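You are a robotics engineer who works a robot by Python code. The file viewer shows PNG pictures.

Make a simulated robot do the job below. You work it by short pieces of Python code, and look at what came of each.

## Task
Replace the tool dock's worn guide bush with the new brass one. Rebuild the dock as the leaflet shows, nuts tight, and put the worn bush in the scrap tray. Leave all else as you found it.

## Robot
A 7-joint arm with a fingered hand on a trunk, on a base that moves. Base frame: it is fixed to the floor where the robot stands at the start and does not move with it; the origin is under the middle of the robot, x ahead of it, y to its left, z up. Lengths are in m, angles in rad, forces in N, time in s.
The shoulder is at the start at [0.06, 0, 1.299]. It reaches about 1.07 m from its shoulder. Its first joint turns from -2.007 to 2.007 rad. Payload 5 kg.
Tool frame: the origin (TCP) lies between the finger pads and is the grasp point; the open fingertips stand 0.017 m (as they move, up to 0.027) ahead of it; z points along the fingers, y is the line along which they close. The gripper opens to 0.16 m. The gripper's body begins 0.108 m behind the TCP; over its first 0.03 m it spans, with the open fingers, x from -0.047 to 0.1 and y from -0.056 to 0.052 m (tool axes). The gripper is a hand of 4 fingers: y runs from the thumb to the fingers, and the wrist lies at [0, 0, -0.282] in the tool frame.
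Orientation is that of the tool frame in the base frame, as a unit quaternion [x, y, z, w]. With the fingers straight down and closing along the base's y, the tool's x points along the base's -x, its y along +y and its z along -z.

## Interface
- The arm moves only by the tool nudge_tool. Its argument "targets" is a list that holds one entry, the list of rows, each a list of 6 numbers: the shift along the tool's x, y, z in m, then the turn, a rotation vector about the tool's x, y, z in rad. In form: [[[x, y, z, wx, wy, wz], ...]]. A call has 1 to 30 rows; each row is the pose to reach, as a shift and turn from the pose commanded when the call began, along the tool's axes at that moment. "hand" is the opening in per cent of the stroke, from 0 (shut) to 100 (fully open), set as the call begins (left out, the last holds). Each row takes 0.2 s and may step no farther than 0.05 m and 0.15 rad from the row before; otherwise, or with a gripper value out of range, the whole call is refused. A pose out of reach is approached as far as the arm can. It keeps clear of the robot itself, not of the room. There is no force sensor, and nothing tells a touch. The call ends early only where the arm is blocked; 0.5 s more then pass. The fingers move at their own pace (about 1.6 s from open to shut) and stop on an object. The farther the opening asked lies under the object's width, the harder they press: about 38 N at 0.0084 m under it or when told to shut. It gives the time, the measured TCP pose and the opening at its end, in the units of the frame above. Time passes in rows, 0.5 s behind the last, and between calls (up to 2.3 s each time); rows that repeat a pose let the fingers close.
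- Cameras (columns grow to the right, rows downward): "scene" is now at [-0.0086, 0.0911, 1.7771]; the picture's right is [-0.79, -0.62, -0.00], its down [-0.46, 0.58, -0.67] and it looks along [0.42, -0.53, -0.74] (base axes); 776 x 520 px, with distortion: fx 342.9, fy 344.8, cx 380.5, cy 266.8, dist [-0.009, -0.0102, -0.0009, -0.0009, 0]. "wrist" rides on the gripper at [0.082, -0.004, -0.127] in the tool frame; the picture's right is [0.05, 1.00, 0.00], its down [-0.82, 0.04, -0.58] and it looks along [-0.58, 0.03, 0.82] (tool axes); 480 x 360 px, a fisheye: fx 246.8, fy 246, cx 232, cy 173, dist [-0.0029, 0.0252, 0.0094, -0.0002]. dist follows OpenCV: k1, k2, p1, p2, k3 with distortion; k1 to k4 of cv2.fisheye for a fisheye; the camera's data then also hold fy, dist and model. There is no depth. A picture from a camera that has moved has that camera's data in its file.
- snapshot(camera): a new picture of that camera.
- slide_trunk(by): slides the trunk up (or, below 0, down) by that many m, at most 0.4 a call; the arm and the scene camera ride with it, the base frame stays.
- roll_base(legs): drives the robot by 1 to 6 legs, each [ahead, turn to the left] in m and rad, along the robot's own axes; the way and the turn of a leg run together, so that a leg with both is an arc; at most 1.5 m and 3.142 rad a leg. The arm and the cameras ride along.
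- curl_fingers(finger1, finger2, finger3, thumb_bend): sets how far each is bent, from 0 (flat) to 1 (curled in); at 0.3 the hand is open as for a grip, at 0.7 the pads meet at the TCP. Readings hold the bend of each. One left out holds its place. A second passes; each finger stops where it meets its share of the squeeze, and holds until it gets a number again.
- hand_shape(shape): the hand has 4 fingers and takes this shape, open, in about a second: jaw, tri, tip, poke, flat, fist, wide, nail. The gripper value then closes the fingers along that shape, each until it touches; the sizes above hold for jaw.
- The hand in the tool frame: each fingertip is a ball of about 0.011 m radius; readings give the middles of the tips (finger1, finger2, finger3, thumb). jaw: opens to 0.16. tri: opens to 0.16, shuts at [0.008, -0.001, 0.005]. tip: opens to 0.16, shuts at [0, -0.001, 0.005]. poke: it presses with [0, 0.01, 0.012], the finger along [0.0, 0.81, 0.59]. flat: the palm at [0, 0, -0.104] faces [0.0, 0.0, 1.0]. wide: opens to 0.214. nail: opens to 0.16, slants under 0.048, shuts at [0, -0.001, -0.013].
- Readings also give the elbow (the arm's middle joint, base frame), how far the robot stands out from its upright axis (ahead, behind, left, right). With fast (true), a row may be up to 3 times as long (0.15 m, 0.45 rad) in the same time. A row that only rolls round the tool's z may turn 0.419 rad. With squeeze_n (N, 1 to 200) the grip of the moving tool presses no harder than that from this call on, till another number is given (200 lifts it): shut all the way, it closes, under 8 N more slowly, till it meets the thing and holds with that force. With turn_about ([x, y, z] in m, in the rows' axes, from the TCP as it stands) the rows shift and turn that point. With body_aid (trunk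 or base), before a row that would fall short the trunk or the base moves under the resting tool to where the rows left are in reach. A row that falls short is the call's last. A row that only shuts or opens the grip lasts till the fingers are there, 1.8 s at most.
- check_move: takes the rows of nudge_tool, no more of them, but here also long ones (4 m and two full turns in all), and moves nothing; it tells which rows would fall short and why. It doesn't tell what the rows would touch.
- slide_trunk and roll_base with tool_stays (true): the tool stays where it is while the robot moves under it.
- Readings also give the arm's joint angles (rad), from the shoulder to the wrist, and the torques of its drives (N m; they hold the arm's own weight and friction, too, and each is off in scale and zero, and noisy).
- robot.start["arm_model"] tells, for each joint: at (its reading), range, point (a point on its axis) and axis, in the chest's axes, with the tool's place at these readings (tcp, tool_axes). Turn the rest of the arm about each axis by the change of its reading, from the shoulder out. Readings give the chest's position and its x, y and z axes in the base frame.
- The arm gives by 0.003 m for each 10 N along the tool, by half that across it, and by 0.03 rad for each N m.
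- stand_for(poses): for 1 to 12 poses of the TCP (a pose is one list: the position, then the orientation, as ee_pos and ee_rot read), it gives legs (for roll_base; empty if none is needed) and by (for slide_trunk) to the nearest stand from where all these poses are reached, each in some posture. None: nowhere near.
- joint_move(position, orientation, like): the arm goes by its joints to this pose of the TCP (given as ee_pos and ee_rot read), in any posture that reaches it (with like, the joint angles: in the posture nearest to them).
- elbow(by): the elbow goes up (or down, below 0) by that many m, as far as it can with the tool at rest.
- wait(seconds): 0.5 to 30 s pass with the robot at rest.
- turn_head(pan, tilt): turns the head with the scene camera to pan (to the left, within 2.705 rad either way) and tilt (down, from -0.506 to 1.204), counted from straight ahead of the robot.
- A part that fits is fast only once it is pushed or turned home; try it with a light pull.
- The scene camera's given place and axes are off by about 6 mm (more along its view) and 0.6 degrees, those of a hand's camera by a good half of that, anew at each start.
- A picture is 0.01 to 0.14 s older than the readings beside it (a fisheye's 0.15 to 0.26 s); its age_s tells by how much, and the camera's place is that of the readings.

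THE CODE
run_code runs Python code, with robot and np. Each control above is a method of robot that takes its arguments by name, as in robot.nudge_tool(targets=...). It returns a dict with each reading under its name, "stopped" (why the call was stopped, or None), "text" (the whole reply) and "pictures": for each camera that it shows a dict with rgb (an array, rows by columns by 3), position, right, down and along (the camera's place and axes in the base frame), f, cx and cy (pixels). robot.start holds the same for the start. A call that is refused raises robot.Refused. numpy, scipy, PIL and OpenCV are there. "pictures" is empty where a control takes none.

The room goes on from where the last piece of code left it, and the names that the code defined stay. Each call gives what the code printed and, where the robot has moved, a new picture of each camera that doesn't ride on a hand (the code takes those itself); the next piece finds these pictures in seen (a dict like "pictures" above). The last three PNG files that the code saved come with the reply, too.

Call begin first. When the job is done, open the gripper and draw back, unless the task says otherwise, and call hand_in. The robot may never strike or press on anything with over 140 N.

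Request:
begin()

```text
The code runs in /workdir/runs/start0.
time: 0.0
ee_pos: [0.0296, -0.471, 1.0289]
ee_rot: [-0.001, 1.0, 0.001, 0.0]
width: 0.16
shape: jaw
bend: [0.3, 0.3, 0.3, 0.3]
fingertips: [[0.0295, 0.0906, 0.0065], [-0.0003, 0.0904, 0.0072], [-0.0298, 0.0894, 0.0069], [0.0, -0.0916, 0.0037]]
joint angles: [1.454, 0.518, -0.209, 2.053, 0.012, 0.682, 2.742]
joint torques: [0.62, -21.89, -0.04, -7.79, -0.04, 0.07, 0.17]
elbow: [0.0786, -0.2244, 1.616]
trunk travel left (down, up): [-0.908, 0.082]
robot x, y, heading: [-0.0001, 0.0011, 0.003]
stands out: [0.302, 0.302, 0.345, 0.579]
chest position: [-0.0002, -0.0008, 1.2992]
chest axes: [[1.0, 0.0, 0.0], [0.0, 1.0, 0.0001], [0.0, -0.0001, 1.0]]
head pan, tilt: [-0.902, 0.833]
at 0 s; pictures: scene
```

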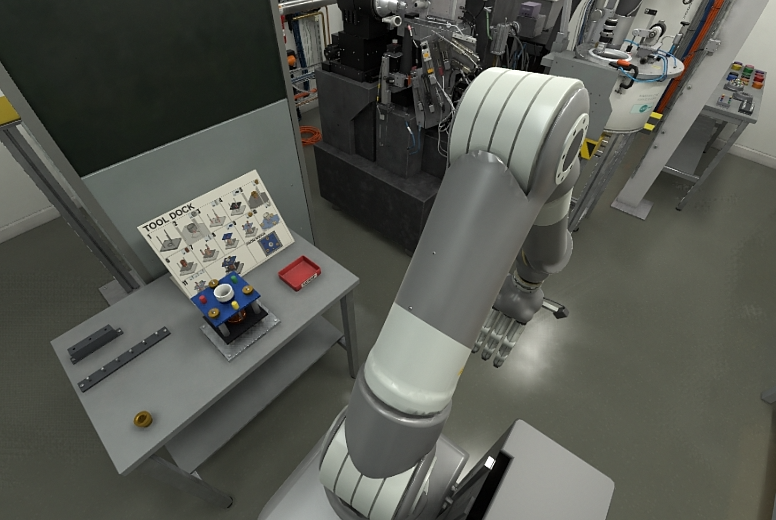

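```python
import numpy as np, cv2
from PIL import Image
s=robot.start
for k,v in s.items():
    if k!='pictures': print(k, v)
p=s['pictures']['scene']
for k,v in p.items():
    if k!='rgb': print(k,v)
im=Image.fromarray(p['rgb']).crop((40,150,380,490)).resize((1360,1360),Image.LANCZOS); im.save('a.png')
print([m for m in dir(robot) if not m.startswith('_')])
```

```text
stopped None
text time: 0.0
ee_pos: [0.0296, -0.471, 1.0289]
ee_rot: [-0.001, 1.0, 0.001, 0.0]
width: 0.16
shape: jaw
bend: [0.3, 0.3, 0.3, 0.3]
fingertips: [[0.0295, 0.0906, 0.0065], [-0.0003, 0.0904, 0.0072], [-0.0298, 0.0894, 0.0069], [0.0, -0.0916, 0.0037]]
joint angles: [1.454, 0.518, -0.209, 2.053, 0.012, 0.682, 2.742]
joint torques: [0.62, -21.89, -0.04, -7.79, -0.04, 0.07, 0.17]
elbow: [0.0786, -0.2244, 1.616]
trunk travel left (down, up): [-0.908, 0.082]
robot x, y, heading: [-0.0001, 0.0011, 0.003]
stands out: [0.302, 0.302, 0.345, 0.579]
chest position: [-0.0002, -0.0008, 1.2992]
chest axes: [[1.0, 0.0, 0.0], [0.0, 1.0, 0.0001], [0.0, -0.0001, 1.0]]
head pan, tilt: [-0.902, 0.833]
time 0.0
ee_pos [0.0296, -0.471, 1.0289]
ee_rot [-0.001, 1.0, 0.001, 0.0]
width 0.16
shape jaw
bend [0.3, 0.3, 0.3, 0.3]
fingertips [[0.0295, 0.0906, 0.0065], [-0.0003, 0.0904, 0.0072], [-0.0298, 0.0894, 0.0069], [0.0, -0.0916, 0.0037]]
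joint angles [1.454, 0.518, -0.209, 2.053, 0.012, 0.682, 2.742]
joint torques [0.62, -21.89, -0.04, -7.79, -0.04, 0.07, 0.17]
elbow [0.0786, -0.2244, 1.616]
trunk travel left (down, up) [-0.908, 0.082]
robot x, y, heading [-0.0001, 0.0011, 0.003]
stands out [0.302, 0.302, 0.345, 0.579]
chest position [-0.0002, -0.0008, 1.2992]
chest axes [[1.0, 0.0, 0.0], [0.0, 1.0, 0.0001], [0.0, -0.0001, 1.0]]
head pan, tilt [-0.902, 0.833]
arm_model {'at': [1.45473, 0.51871, -0.21014, 2.05251, 0.01204, 0.68155, 2.74261], 'range': [[-1.95477, 1.95477], [-0.31416, 2.70526], [-2.56563, 2.56563], [0.03491, 2.56563], [-2.86234, 2.86234], [-2.86234, 2.86234], [-3.00197, 3.00197]], 'point': [[0.06, 0.0001, -0.0999], [0.06, 0.0001, 0.0001], [0.0667, -0.057, 0.1009], [0.0779, -0.2246, 0.3169], [0.0625, -0.3258, 0.2338], [0.0296, -0.4705, 0.0114], [0.0296, -0.4705, -0.0586]], 'axis': [[0.0, -0.0001, -1.0], [0.9933, 0.1158, 0.0], [0.0574, -0.4923, 0.8685], [0.9924, -0.0666, -0.1034], [-0.123, -0.541, -0.832], [0.7978, -0.3369, -0.5], [-0.0001, -0.0008, -1.0]], 'slides': [False, False, False, False, False, False, False], 'tcp': [0.0296, -0.4707, -0.2703], 'tool_axes': [[-1.0, 0.0001, 0.0001], [0.0001, 1.0, -0.0008], [-0.0001, -0.0008, -1.0]]}
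position [-0.0086  0.0911  1.7771]
right [-7.852e-01 -6.192e-01 -1.000e-04]
down [-0.4578  0.5806 -0.6733]
along [ 0.4169 -0.5286 -0.7394]
f 342.9
cx 380.5
cy 266.8
fy 344.8
dist [-0.009  -0.0102 -0.0009 -0.0009  0.    ]
model radial
age_s 0.029
['Refused', 'start']
at 0 s; pictures: a.png
```

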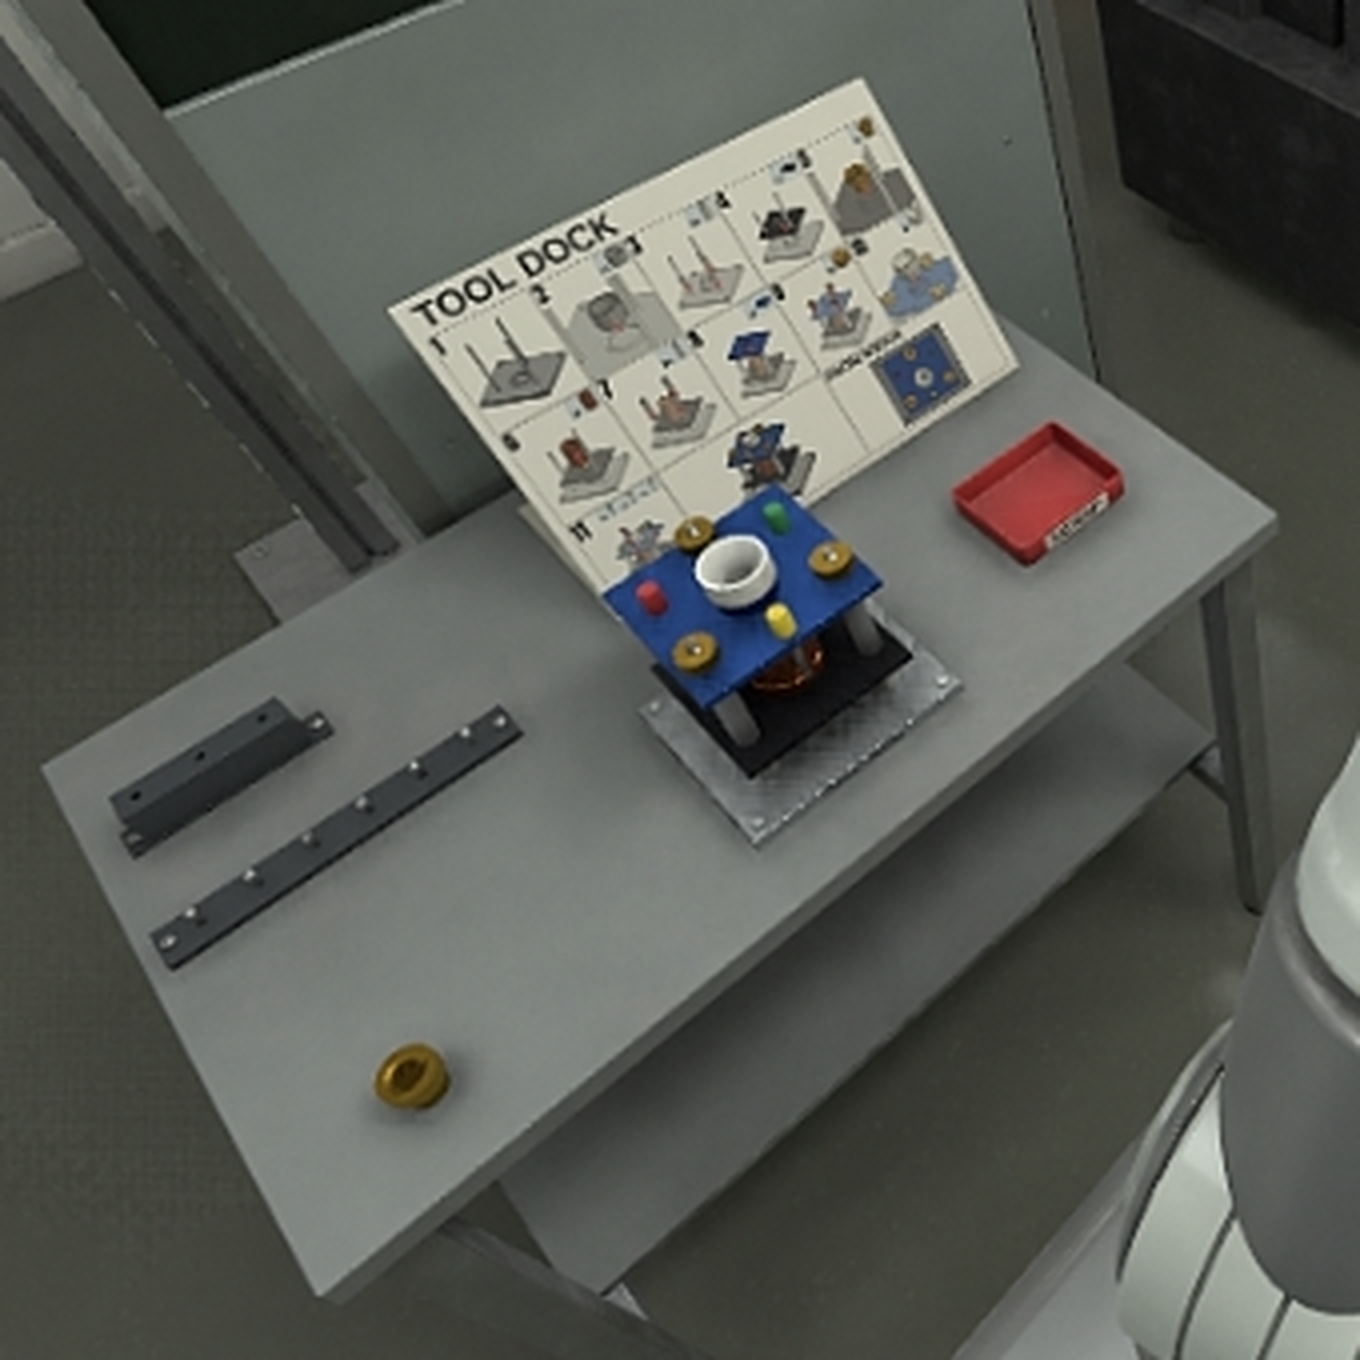

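```python
import time, pickle
from scipy.spatial.transform import Rotation as Rot
from scipy.optimize import least_squares
np.set_printoptions(precision=4,suppress=True,linewidth=160)
def camR(p): 
    M=np.array([p['right'],p['down'],p['along']]).T
    U,_,Vt=np.linalg.svd(M); return U@Vt
def Kof(p): return np.array([[p['f'],0,p['cx']],[0,p['fy'],p['cy']],[0,0,1.]])
def isfish(p): return p['model']!='radial'
def ray(p,uv):
    uv=np.array(uv,float).reshape(-1,1,2)
    if isfish(p): n=cv2.fisheye.undistortPoints(uv,Kof(p),np.array(p['dist'],float))
    else: n=cv2.undistortPoints(uv,Kof(p),np.array(p['dist'],float))
    n=n.reshape(-1,2); d=np.c_[n,np.ones(len(n))]@camR(p).T
    return d/np.linalg.norm(d,axis=1,keepdims=True)
def proj(p,X):
    X=np.array(X,float).reshape(-1,3); Xc=(X-np.array(p['position']))@camR(p)
    if isfish(p):
        r=np.hypot(Xc[:,0],Xc[:,1]); th=np.arctan2(r,Xc[:,2]); k=p['dist']
        td=th*(1+k[0]*th**2+k[1]*th**4+k[2]*th**6+k[3]*th**8); s=td/np.maximum(r,1e-12)
        return np.c_[p['f']*Xc[:,0]*s+p['cx'],p['fy']*Xc[:,1]*s+p['cy']]
    uv,_=cv2.projectPoints(Xc,np.zeros(3),np.zeros(3),Kof(p),np.array(p['dist'],float))
    return uv.reshape(-1,2)
def onz(p,uv,z):
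    d=ray(p,uv); o=np.array(p['position']); return o+d*((z-o[2])/d[:,2])[:,None]
def tri(obs):
    A=np.zeros((3,3));b=np.zeros(3)
    for p,uv in obs:
        d=ray(p,uv)[0]; M=np.eye(3)-np.outer(d,d); A+=M;b+=M@np.array(p['position'])
    X=np.linalg.solve(A,b)
    return X,[np.round(proj(p,X)[0]-uv,1) for p,uv in obs]
def crop(p,box,s,name,grid=0):
    im=Image.fromarray(p['rgb']).crop(box); im=im.resize((im.width*s,im.height*s),Image.BICUBIC); im.save(name)
P={}
P['s0']=robot.start['pictures']['scene']
print(onz(P['s0'],[(52,342),(121,473),(358,279),(143,419),(224,293),(299,273),(229,360),(280,321)],0.75))
r=robot.turn_head(pan=0.0,tilt=0.85)
print(r['text'])
r=robot.snapshot(camera='wrist'); print({k:v for k,v in r['pictures']['wrist'].items() if k!='rgb'}); P['w0']=r['pictures']['wrist']
Image.fromarray(P['w0']['rgb']).save('w.png')
```

```text
[[ 1.2386  0.327   0.75  ]
 [ 0.6543  0.3609  0.75  ]
 [ 0.6    -0.538   0.75  ]
 [ 0.7435  0.2529  0.75  ]
 [ 0.9537 -0.1704  0.75  ]
 [ 0.805  -0.4159  0.75  ]
 [ 0.7048 -0.0168  0.75  ]
 [ 0.6902 -0.2195  0.75  ]]
time: 1.6
ee_pos: [0.0296, -0.471, 1.0288]
ee_rot: [-0.001, 1.0, 0.001, 0.0]
width: 0.16
shape: jaw
bend: [0.3, 0.3, 0.3, 0.3]
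fingertips: [[0.0295, 0.0906, 0.0065], [-0.0003, 0.0904, 0.0072], [-0.0298, 0.0894, 0.0069], [0.0, -0.0916, 0.0037]]
joint angles: [1.454, 0.518, -0.209, 2.053, 0.012, 0.682, 2.742]
joint torques: [-0.03, -22.31, -0.83, -8.2, -0.05, 0.04, 0.15]
elbow: [0.0786, -0.2244, 1.616]
trunk travel left (down, up): [-0.908, 0.082]
robot x, y, heading: [-0.0001, 0.0011, 0.003]
stands out: [0.302, 0.302, 0.345, 0.579]
chest position: [-0.0002, -0.0009, 1.2992]
chest axes: [[1.0, 0.0, 0.0], [0.0, 1.0, 0.0001], [0.0, -0.0001, 1.0]]
head pan, tilt: [0.002, 0.85]
{'position': array([-0.0528, -0.4742,  1.1564]), 'right': array([-0.0508,  0.9987,  0.0008]), 'down': array([0.8157, 0.041 , 0.577 ]), 'along': array([ 0.5763,  0.0299, -0.8167]), 'f': 246.8, 'cx': 232.0, 'cy': 173.0, 'fy': 246.0, 'dist': array([-0.0029,  0.0252,  0.0094, -0.0002]), 'model': 'fisheye', 'age_s': 0.21}
at 2 s; pictures: scene, w.png
```

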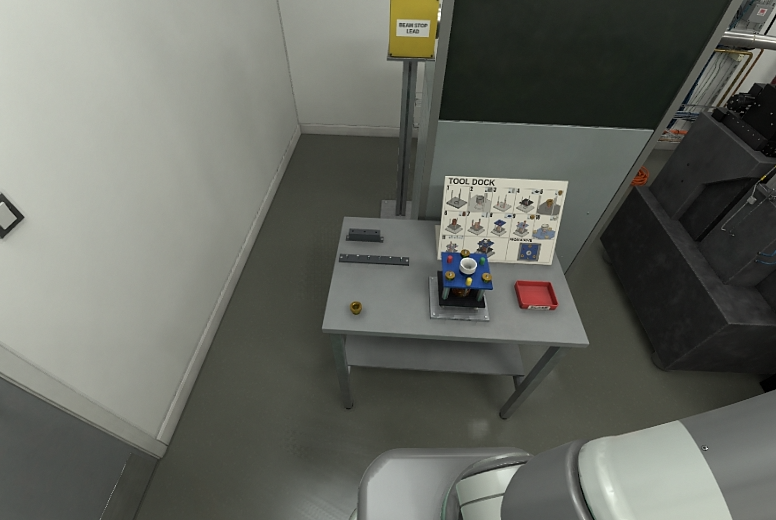

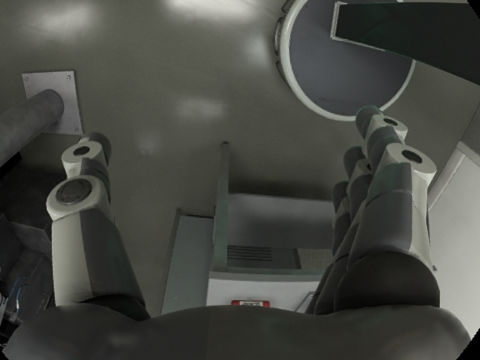

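```python
P['s1']=seen['scene']
r=robot.slide_trunk(by=-0.3)
r=robot.turn_head(pan=-0.1,tilt=0.7)
P['s2']=robot.snapshot(camera='scene')['pictures']['scene']
print({k:v for k,v in P['s2'].items() if k!='rgb'})
print({k:v for k,v in P['s1'].items() if k!='rgb'})
crop(P['s1'],(310,160,610,360),4,'a.png')
```

```text
{'position': array([0.0289, 0.1475, 1.4901]), 'right': array([-0.0988, -0.9951, -0.0001]), 'down': array([-0.6419,  0.0638, -0.7641]), 'along': array([ 0.7604, -0.0754, -0.6451]), 'f': 342.9, 'cx': 380.5, 'cy': 266.8, 'fy': 344.8, 'dist': array([-0.009 , -0.0102, -0.0009, -0.0009,  0.    ]), 'model': 'radial', 'age_s': 0.039}
{'position': array([0.022 , 0.1564, 1.7757]), 'right': array([ 0.0012, -1.    , -0.0001]), 'down': array([-0.7508, -0.0008, -0.6605]), 'along': array([ 0.6605,  0.0009, -0.7508]), 'f': 342.9, 'cx': 380.5, 'cy': 266.8, 'fy': 344.8, 'dist': array([-0.009 , -0.0102, -0.0009, -0.0009,  0.    ]), 'model': 'radial', 'age_s': 0.03}
at 7 s; pictures: scene, a.png
```

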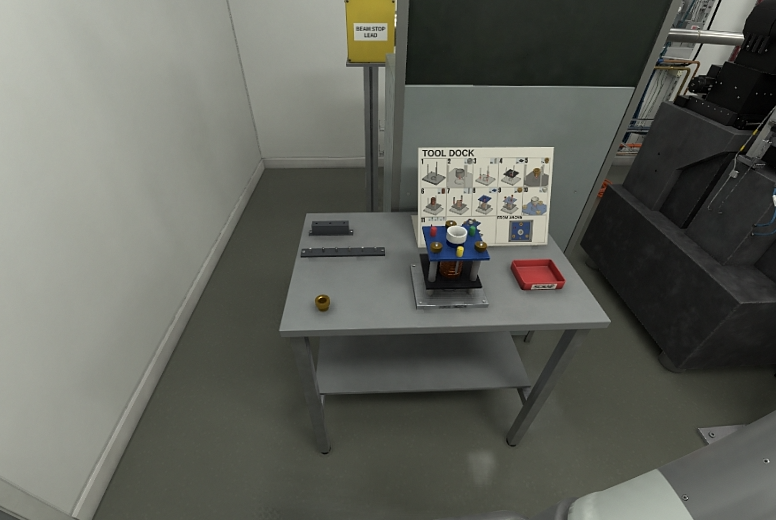

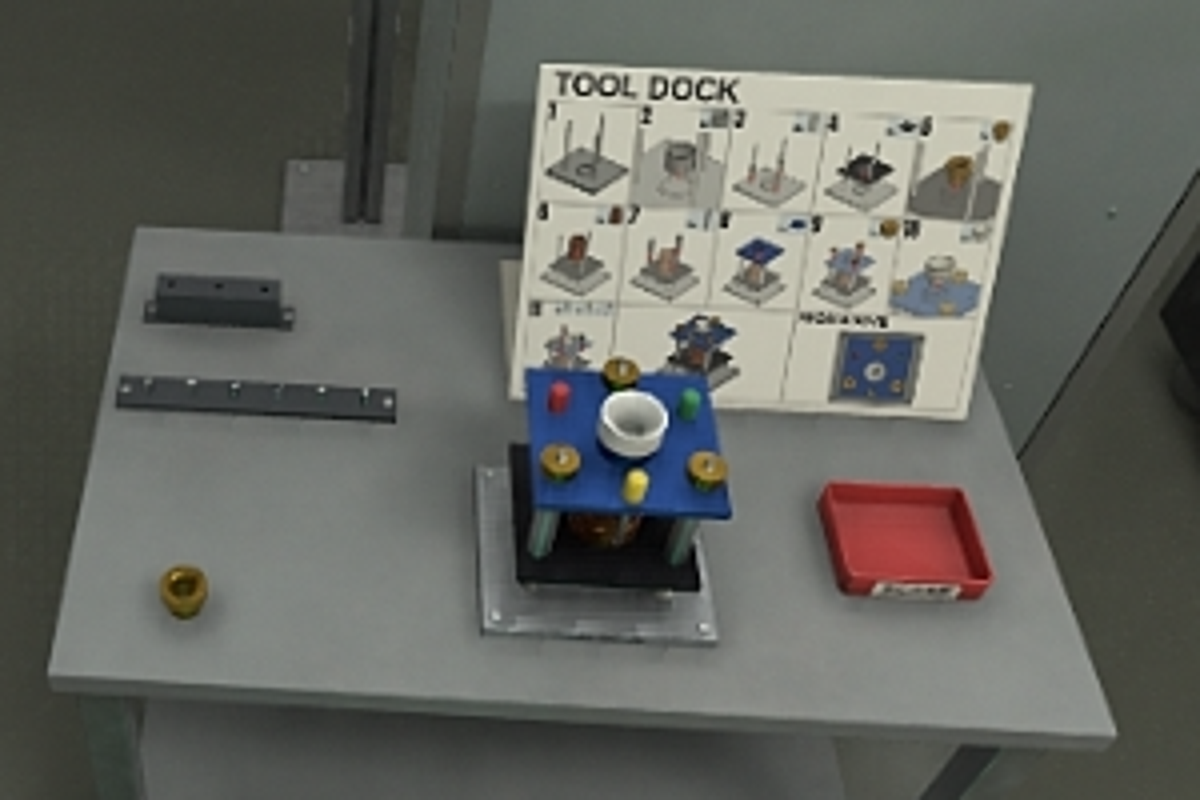

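```python
crop(P['s2'],(270,130,620,350),4,'a.png')
def c1(x,y): return np.array([310+x/4-0.5,160+y/4-0.5])
pts={'FL':(c1(49,670),(279.5,329)),'FR':(c1(1115,735),(609,321)),'BL':(c1(136,228),(306.5,213)),'leafTL':(c1(541,65),(418,147.5)),'leafTR':(c1(1033,85),(553.5,147)),'leafBR':(c1(968,419),(547,244.5)),'cup':(c1(633,416),(456.5,231)),'bush':(c1(184,580),(322,299))}
for k,(a,b) in pts.items(): print(k,tri([(P['s1'],a),(P['s2'],np.array(b))]))
```

```text
FL (array([0.6095, 0.3464, 0.8146]), [array([ 0.3, -0.1]), array([-0.4,  0.2])])
FR (array([ 0.5437, -0.4898,  0.8242]), [array([0.2, 0.2]), array([-0.3, -0.2])])
BL (array([1.1334, 0.3115, 0.8312]), [array([ 0.5, -0.1]), array([-0.6,  0.1])])
leafTL (array([ 1.0342, -0.0648,  1.0965]), [array([0.4, 0. ]), array([-0.5, -0. ])])
leafTR (array([ 1.0138, -0.4858,  1.0914]), [array([0.5, 0.2]), array([-0.6, -0.1])])
leafBR (array([ 0.8691, -0.4805,  0.8266]), [array([0.3, 0.1]), array([-0.4, -0.1])])
cup (array([ 0.701 , -0.1035,  1.0183]), [array([0.6, 0.1]), array([-0.7, -0.1])])
bush (array([0.6797, 0.2394, 0.8398]), [array([ 0.3, -0. ]), array([-0.3,  0.1])])
at 7 s; pictures: a.png
```

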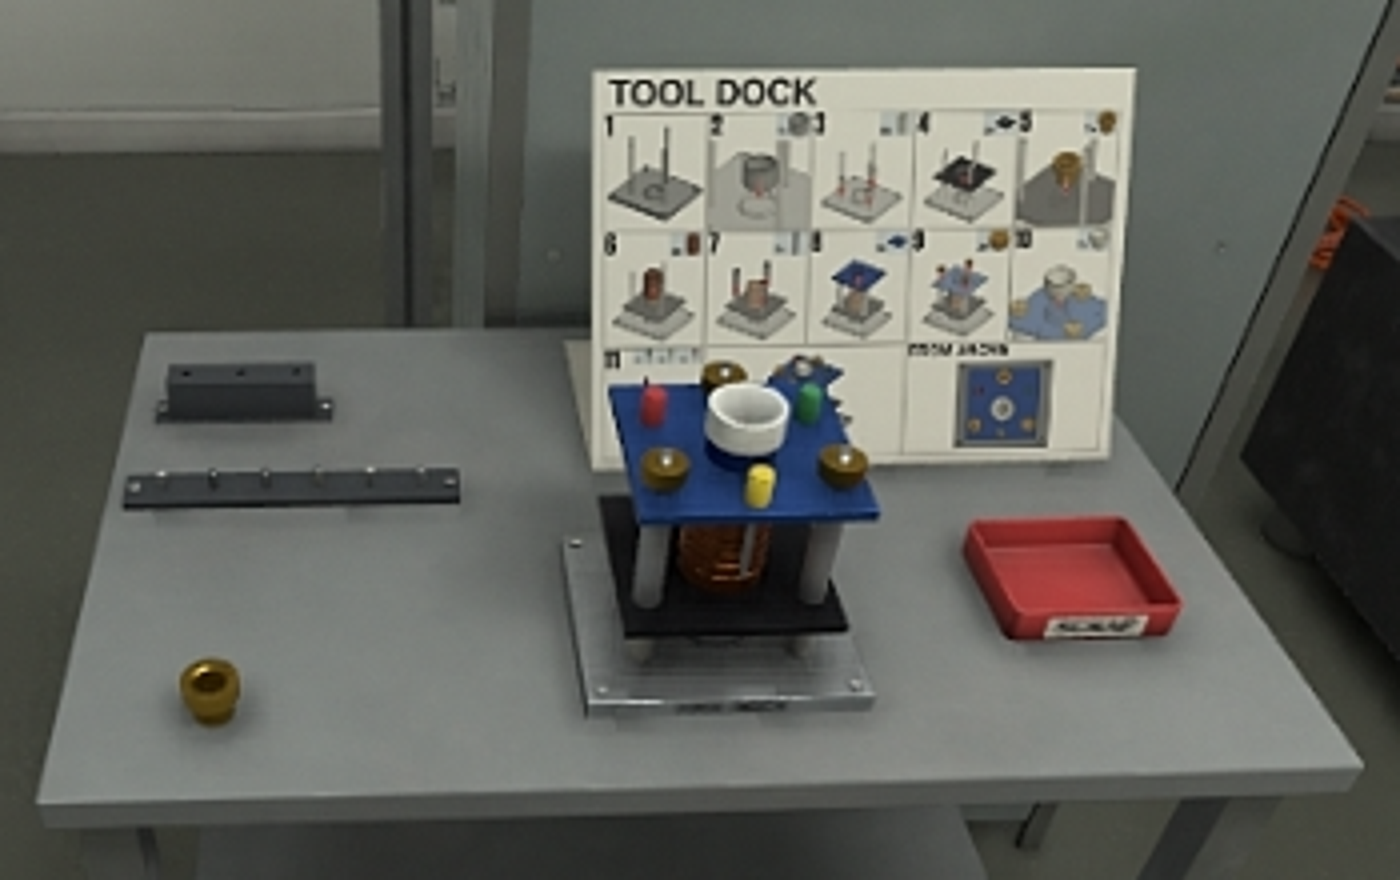

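```python
def c2(x,y): return np.array([270+x/4-0.5,130+y/4-0.5])
pts={'h1':(c1(171,285),c2(186,373)),'h2':(c1(218,287),c2(241,373)),'h3':(c1(264,290),c2(296,372)),'barL':(c1(125,387),c2(133,486)),'barR':(c1(388,402),c2(450,481)),
'red':(c1(560,388),c2(654,392)),'grn':(c1(690,395),c2(809,391)),'yel':(c1(637,477),c2(762,471)),'nutL':(c1(562,457),c2(666,456)),'nutR':(c1(708,463),c2(845,455)),'trayFL':(c1(845,582),c2(1013,615)),'trayBR':(c1(963,486),c2(1126,519)),
'baseFL':(c1(496,614),c2(601,689)),'baseFR':(c1(703,627),c2(855,685)),'baseBL':(c1(490,474),c2(574,544))}
for k,(a,b) in pts.items(): print(k,tri([(P['s1'],a),(P['s2'],np.array(b))]))
q=[0,1,0,0]
print(robot.stand_for(poses=[[1.03,0.26,0.88]+q,[1.03,0.26,1.0]+q,[0.7,-0.1,1.2]+q,[0.7,-0.38,0.88]+q,[0.68,0.24,0.84]+q]))
```

```text
h1 (array([1.0037, 0.2659, 0.8701]), [array([ 0.3, -0. ]), array([-0.4,  0.1])])
h2 (array([1.0043, 0.2208, 0.8669]), [array([ 0.2, -0. ]), array([-0.3,  0. ])])
h3 (array([0.9974, 0.1757, 0.8694]), [array([ 0.3, -0. ]), array([-0.4,  0. ])])
barL (array([0.9045, 0.3068, 0.8323]), [array([ 0.1, -0. ]), array([-0.2,  0. ])])
barR (array([0.8832, 0.0594, 0.8349]), [array([0.4, 0. ]), array([-0.4,  0. ])])
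red (array([ 0.7439, -0.0567,  1.0028]), [array([0.4, 0.1]), array([-0.5, -0. ])])
grn (array([ 0.7382, -0.1566,  1.0009]), [array([0.4, 0.1]), array([-0.5, -0.1])])
yel (array([ 0.6541, -0.1012,  1.0044]), [array([0.6, 0.2]), array([-0.7, -0.1])])
nutL (array([ 0.6723, -0.0482,  1.0056]), [array([0.3, 0.1]), array([-0.4, -0. ])])
nutR (array([ 0.6711, -0.1578,  0.9996]), [array([0.6, 0.2]), array([-0.8, -0.2])])
trayFL (array([ 0.6566, -0.2948,  0.869 ]), [array([0.3, 0.1]), array([-0.4, -0.1])])
trayBR (array([ 0.7719, -0.4374,  0.8473]), [array([0.6, 0.3]), array([-0.8, -0.3])])
baseFL (array([ 0.6494, -0.0173,  0.8348]), [array([0.3, 0.1]), array([-0.4, -0. ])])
baseFR (array([ 0.6346, -0.1842,  0.8371]), [array([0.6, 0.2]), array([-0.7, -0.2])])
baseBL (array([ 0.7958, -0.0254,  0.8364]), [array([0., 0.]), array([-0., -0.])])
{'stopped': None, 'text': 'legs: [[0.0, 0.197], [0.3824, 0.0], [0.0, -0.197]]\nby: 0.2', 'legs': [[0.0, 0.197], [0.3824, 0.0], [0.0, -0.197]], 'by': 0.2, 'pictures': {}}
at 7 s; pictures: scene
```

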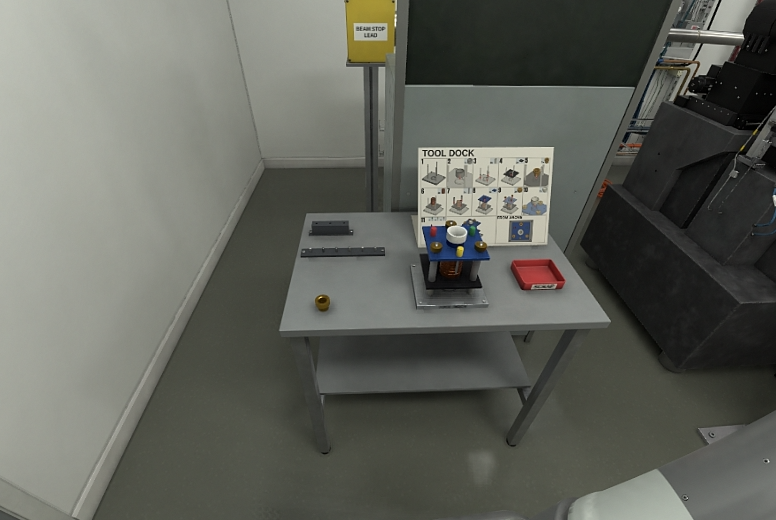

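```python
pts={'footL':((348,408),(326,452)),'footR':((505,417),(512,444)),'shelfL':((347,364),(320,393)),'shelfR':((523,373),(529,386))}
for k,(a,b) in pts.items(): print(k,tri([(P['s1'],np.array(a)),(P['s2'],np.array(b))]))
print(onz(P['s2'],[(326,452),(512,444)],0))
r=robot.slide_trunk(by=0.3)
r=robot.turn_head(pan=0.0,tilt=1.2)
print(r['text'])
```

```text
footL (array([ 0.6455,  0.3209, -0.0309]), [array([ 0.8, -0.2]), array([-1. ,  0.4])])
footR (array([ 0.6001, -0.4788, -0.0361]), [array([-0., -0.]), array([0., 0.])])
shelfL (array([0.7411, 0.3121, 0.2738]), [array([ 0.4, -0.1]), array([-0.5,  0.2])])
shelfR (array([ 0.7012, -0.5096,  0.2557]), [array([0.7, 0.5]), array([-0.9, -0.5])])
[[ 0.6342  0.3132  0.    ]
 [ 0.5867 -0.4639  0.    ]]
time: 12.4
ee_pos: [0.0281, -0.4712, 1.0295]
ee_rot: [-0.001, 1.0, 0.001, 0.0]
width: 0.16
shape: jaw
bend: [0.3, 0.3, 0.3, 0.3]
fingertips: [[0.0298, 0.0904, 0.0057], [-0.0004, 0.0893, 0.0055], [-0.0306, 0.0898, 0.006], [0.0, -0.0916, 0.0037]]
joint angles: [1.456, 0.517, -0.209, 2.053, 0.01, 0.684, 2.742]
joint torques: [0.53, -22.06, -0.56, -8.03, -0.02, 0.11, 0.11]
elbow: [0.0776, -0.2242, 1.6182]
trunk travel left (down, up): [-0.908, 0.082]
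robot x, y, heading: [-0.0001, 0.0011, 0.003]
stands out: [0.302, 0.302, 0.345, 0.579]
chest position: [-0.0001, -0.0005, 1.2985]
chest axes: [[1.0, 0.0, 0.0], [0.0, 1.0, 0.0001], [0.0, -0.0001, 1.0]]
head pan, tilt: [-0.002, 1.199]
at 12 s; pictures: scene
```

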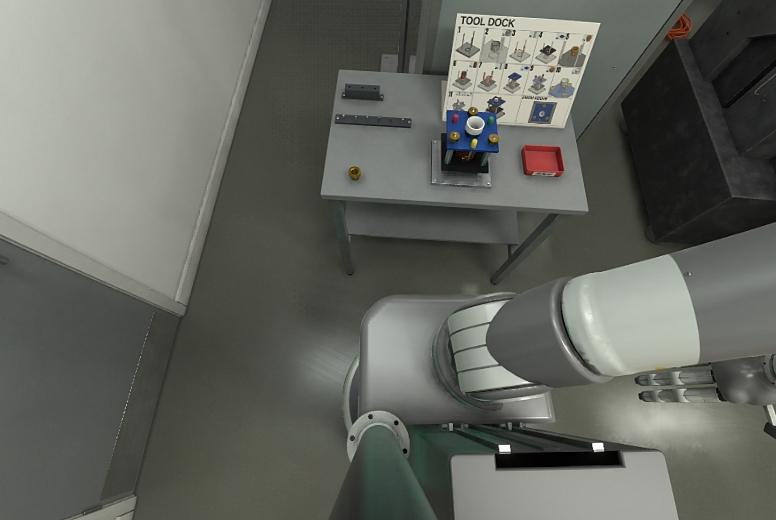

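```python
a=np.arctan2(0.06,0.25)
r=robot.roll_base(legs=[[0,a],[0.257,0],[0,-a-0.08]])
print(r['text'])
r=robot.turn_head(pan=-0.1,tilt=0.9)
P['s3']=robot.snapshot(camera='scene')['pictures']['scene']
crop(P['s3'],(230,120,630,380),3,'a.png')
```

```text
time: 16.2
ee_pos: [0.2423, -0.4122, 1.0278]
ee_rot: [0.043, 0.999, 0.0, -0.001]
width: 0.16
shape: jaw
bend: [0.3, 0.3, 0.3, 0.3]
fingertips: [[0.0298, 0.0904, 0.0057], [-0.0004, 0.0893, 0.0055], [-0.0306, 0.0898, 0.006], [0.0, -0.0916, 0.0037]]
joint angles: [1.456, 0.518, -0.209, 2.054, 0.012, 0.682, 2.74]
joint torques: [-1.06, -22.69, -1.48, -7.23, -0.07, 0.05, 0.35]
elbow: [0.3119, -0.1716, 1.6149]
trunk travel left (down, up): [-0.908, 0.082]
robot x, y, heading: [0.2516, 0.0604, -0.084]
stands out: [0.302, 0.302, 0.345, 0.579]
chest position: [0.2536, 0.0591, 1.2984]
chest axes: [[0.9964, -0.085, -0.0002], [0.085, 0.9964, 0.0], [0.0002, -0.0001, 1.0]]
head pan, tilt: [0.0, 1.199]
at 17 s; pictures: scene, a.png
```

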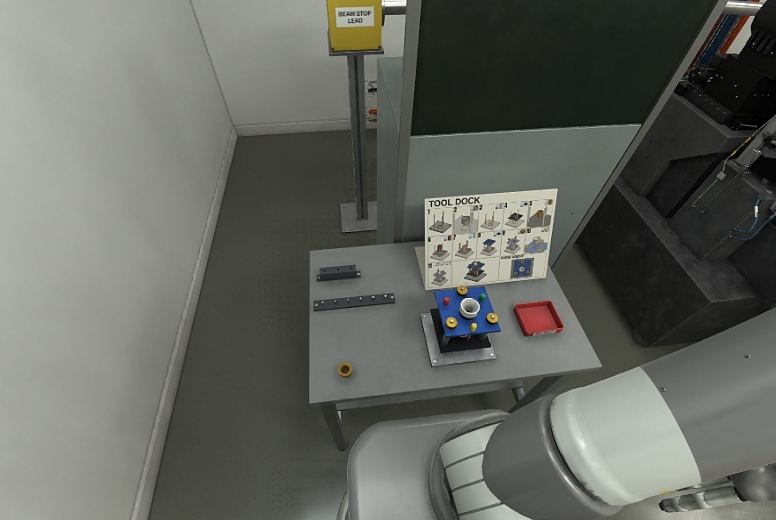

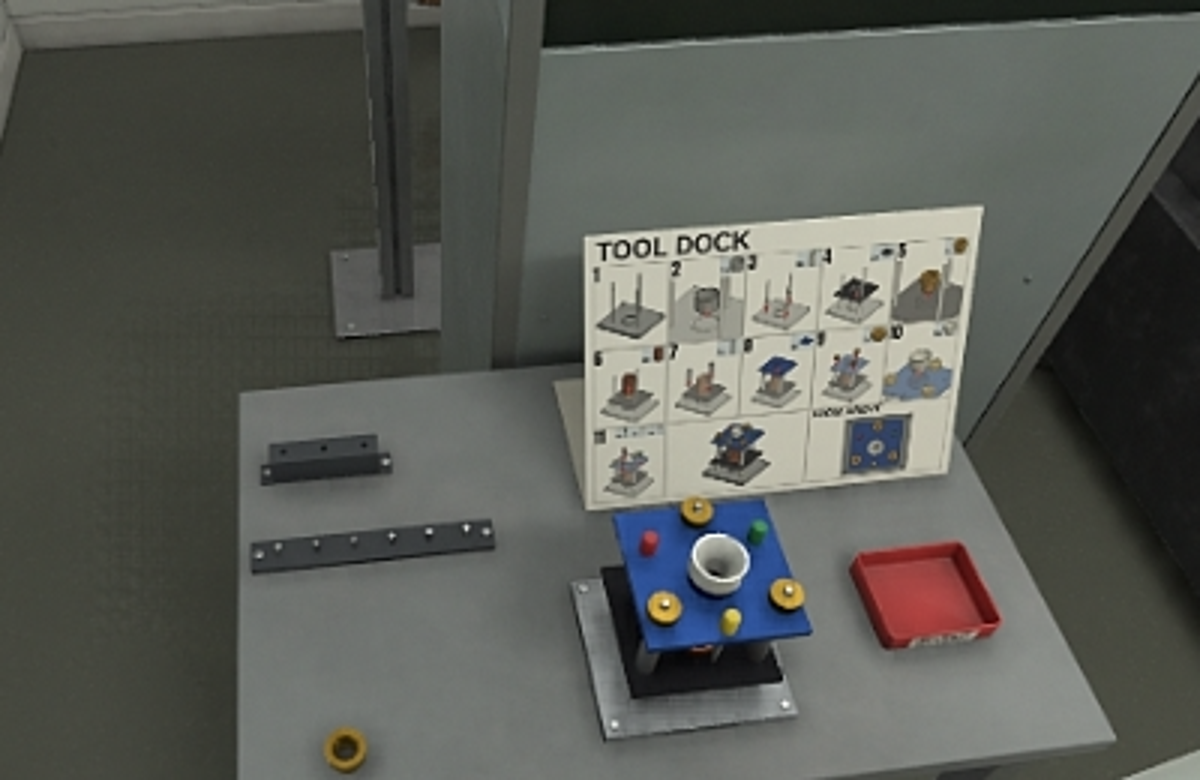

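```python
R0=Rot.from_quat([0,1,0,0])
def Rd(yaw=0,tilt=0,roll=0):
    # tilt>0: fingers swing toward tool -x (camera looks more level)
    return Rot.from_euler('z',yaw)*R0*Rot.from_euler('y',-tilt)*Rot.from_euler('x',roll)
class S: pass
def rd(r):
    S.r=r; S.p=np.array(r['ee_pos']); S.R=Rot.from_quat(r['ee_rot']); return r
def sync(r=None):
    rd(r or robot.wait(seconds=0.5)); S.cp=S.p.copy(); S.cR=S.R
def rows_for(path,v=0.04,w=0.12):
    rows=[]; p0,Ra=S.cp,S.cR; poses=[]
    for p,R in path:
        p=np.array(p,float); dr=(Ra.inv()*R).as_rotvec()
        n=max(1,int(np.ceil(max(np.linalg.norm(p-p0)/v,np.linalg.norm(dr)/w)-1e-9)))
        for i in range(1,n+1): poses.append((p0+(p-p0)*i/n,Ra*Rot.from_rotvec(dr*i/n)))
        p0,Ra=p,R
    return poses
def torow(p,R): return [float(x) for x in np.r_[S.cR.inv().apply(p-S.cp),(S.cR.inv()*R).as_rotvec()]]
def run(poses,**kw):
    while poses:
        k=0
        while k<min(30,len(poses)) and (S.cR.inv()*poses[k][1]).magnitude()<3.0: k+=1
        ch,poses=poses[:k],poses[k:]
        r=rd(robot.nudge_tool(targets=[[torow(*q) for q in ch]],**kw))
        S.cp,S.cR=ch[-1][0].copy(),ch[-1][1]
        if r['stopped']:
            print('STOPPED',r['stopped']); print(r['text']); S.cp=S.p.copy(); S.cR=S.R; raise RuntimeError('stopped')
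    return r
def go(p=None,R=None,v=0.04,w=0.12,hold=0,**kw):
    p=S.cp if p is None else np.array(p,float); R=S.cR if R is None else R
    ps=rows_for([(p,R)],v,w); ps+= [ps[-1]]*hold
    return run(ps,**kw)
def rel(d,**kw): return go(S.cp+np.array(d,float),**kw)
def st():
    r=S.r; print('t',r['time'],'p',S.p,'err mm',np.round((S.p-S.cp)*1000,1),'rot err',np.round((S.R*S.cR.inv()).as_rotvec(),3),'w',r['width'],'q',r['joint angles'] if 'joint angles' in r else list(r.keys()))
def chk(path):
    rows=[torow(np.array(p,float),R) for p,R in path]
    print(robot.check_move(targets=[rows])['text'])
def snap(name,cam='wrist'):
    p=robot.snapshot(camera=cam)['pictures'][cam]; p['cp']=S.cp.copy(); p['cR']=S.cR; p['mp']=S.p.copy(); p['mR']=S.R; P[name]=p; return p
def show(p,name='a.png',s=3,box=None):
    h,w=p['rgb'].shape[:2]; crop(p,box or (0,0,w,h),s,name)
YAW=-0.08
sync()
chk([([0.30,-0.41,1.25],Rd(YAW)),([0.62,-0.25,1.25],Rd(YAW))])
go([0.30,-0.41,1.25],Rd(YAW)); st()
go([0.62,-0.25,1.25],Rd(YAW)); st()
show(snap('w1'),'w.png',2)
```

```text
every row is in reach
fingertips at the last pose, as now bent (base frame): [[0.598, -0.157, 1.244], [0.628, -0.16, 1.244], [0.658, -0.162, 1.244], [0.613, -0.341, 1.246]]
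t 19.7 p [ 0.3003 -0.4091  1.253 ] err mm [0.3 0.9 3. ] rot err [-0.    -0.002 -0.004] w 0.16 q [1.253, 0.148, -0.284, 1.894, -0.318, 1.302, 2.793]
t 24.1 p [ 0.6206 -0.2463  1.2486] err mm [ 0.6  3.7 -1.4] rot err [-0.002 -0.002 -0.004] w 0.16 q [-0.541, 0.859, -1.768, 1.998, 0.319, 1.721, 2.707]
at 24 s; pictures: scene, w.png
```

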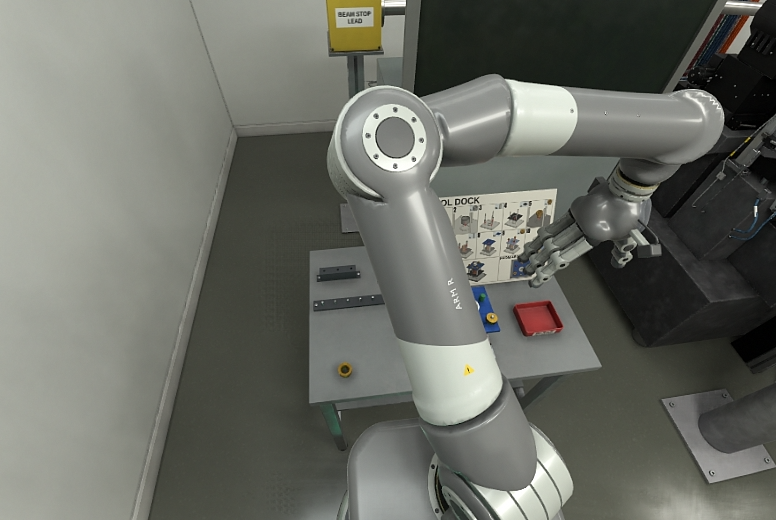

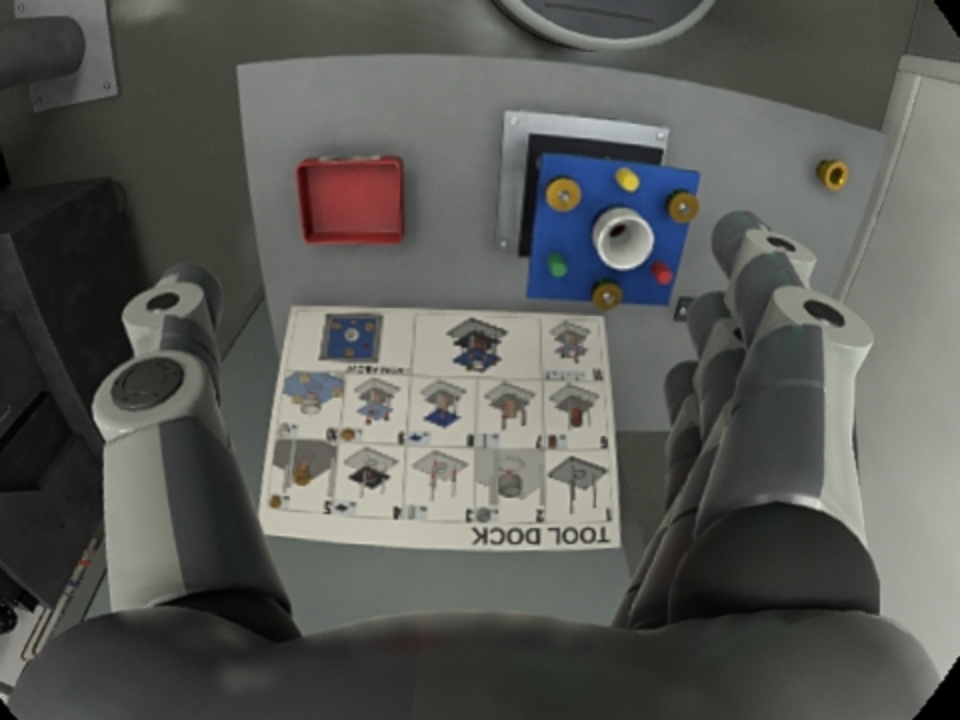

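```python
CAM=np.array([0.082,-0.004,-0.127])
def camto(c,R): return np.array(c)-R.apply(CAM)
Rt=Rd(YAW+0.03,0.40)
tp=camto([0.735,-0.275,1.12],Rt); print(tp)
go([0.70,-0.28,1.2],Rt); go(tp,Rt,v=0.025); st()
p=snap('w2')
def show180(p,name,s=3,box=None):
    im=Image.fromarray(p['rgb'])
    if box: im=im.crop(box)
    im.rotate(180).resize((im.width*s,im.height*s),Image.BICUBIC).save(name)
show180(p,'w.png',3)
```

```text
[ 0.86   -0.2773  1.035 ]
t 27.9 p [ 0.8605 -0.2767  1.0346] err mm [ 0.5  0.6 -0.4] rot err [ 0.     0.003 -0.001] w 0.16 q [-0.305, 1.232, -1.285, 1.803, 1.307, 1.424, 2.723]
at 28 s; pictures: scene, w.png
```

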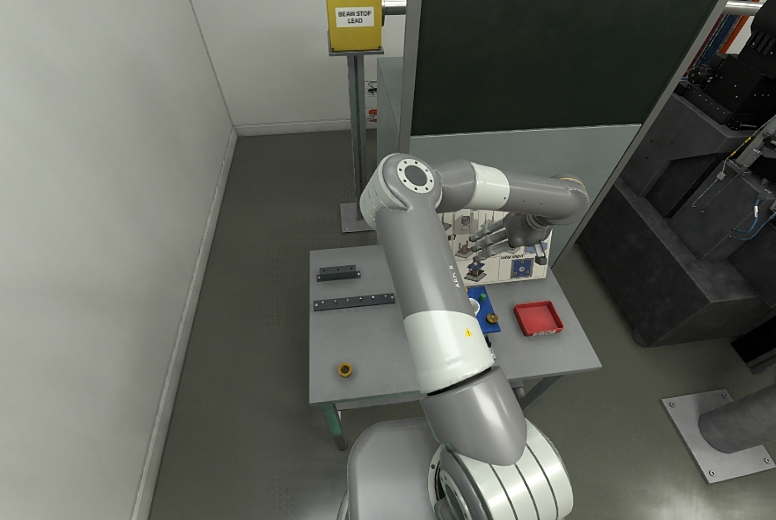

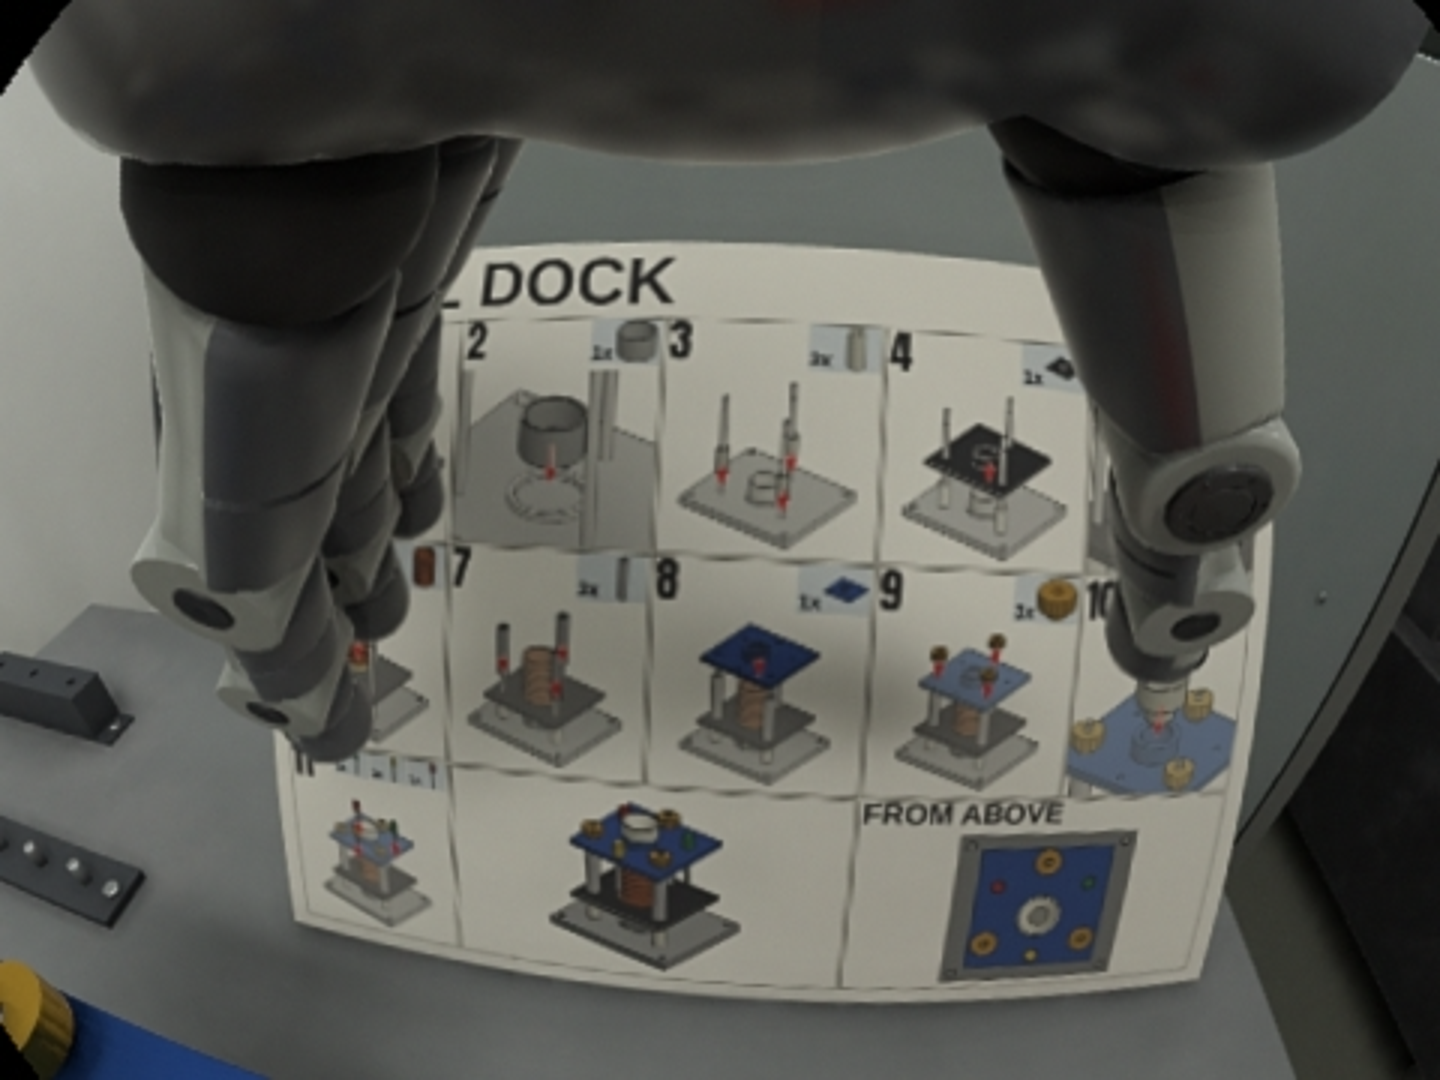

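```python
go(tp+[0.01,-0.13,0],v=0.03); p=snap('w3'); show180(p,'w.png',4,(100,20,400,290))
go(tp+[0.02,0.14,0.01],v=0.03); p=snap('w4'); show180(p,'w2.png',4,(100,20,400,290)); st()
```

```text
t 31.9 p [ 0.8818 -0.1376  1.0453] err mm [ 1.8 -0.3  0.3] rot err [-0.004  0.001 -0.002] w 0.16 q [-0.658, 1.211, -1.34, 1.977, 1.358, 1.34, 2.909]
at 32 s; pictures: scene, w.png, w2.png
```

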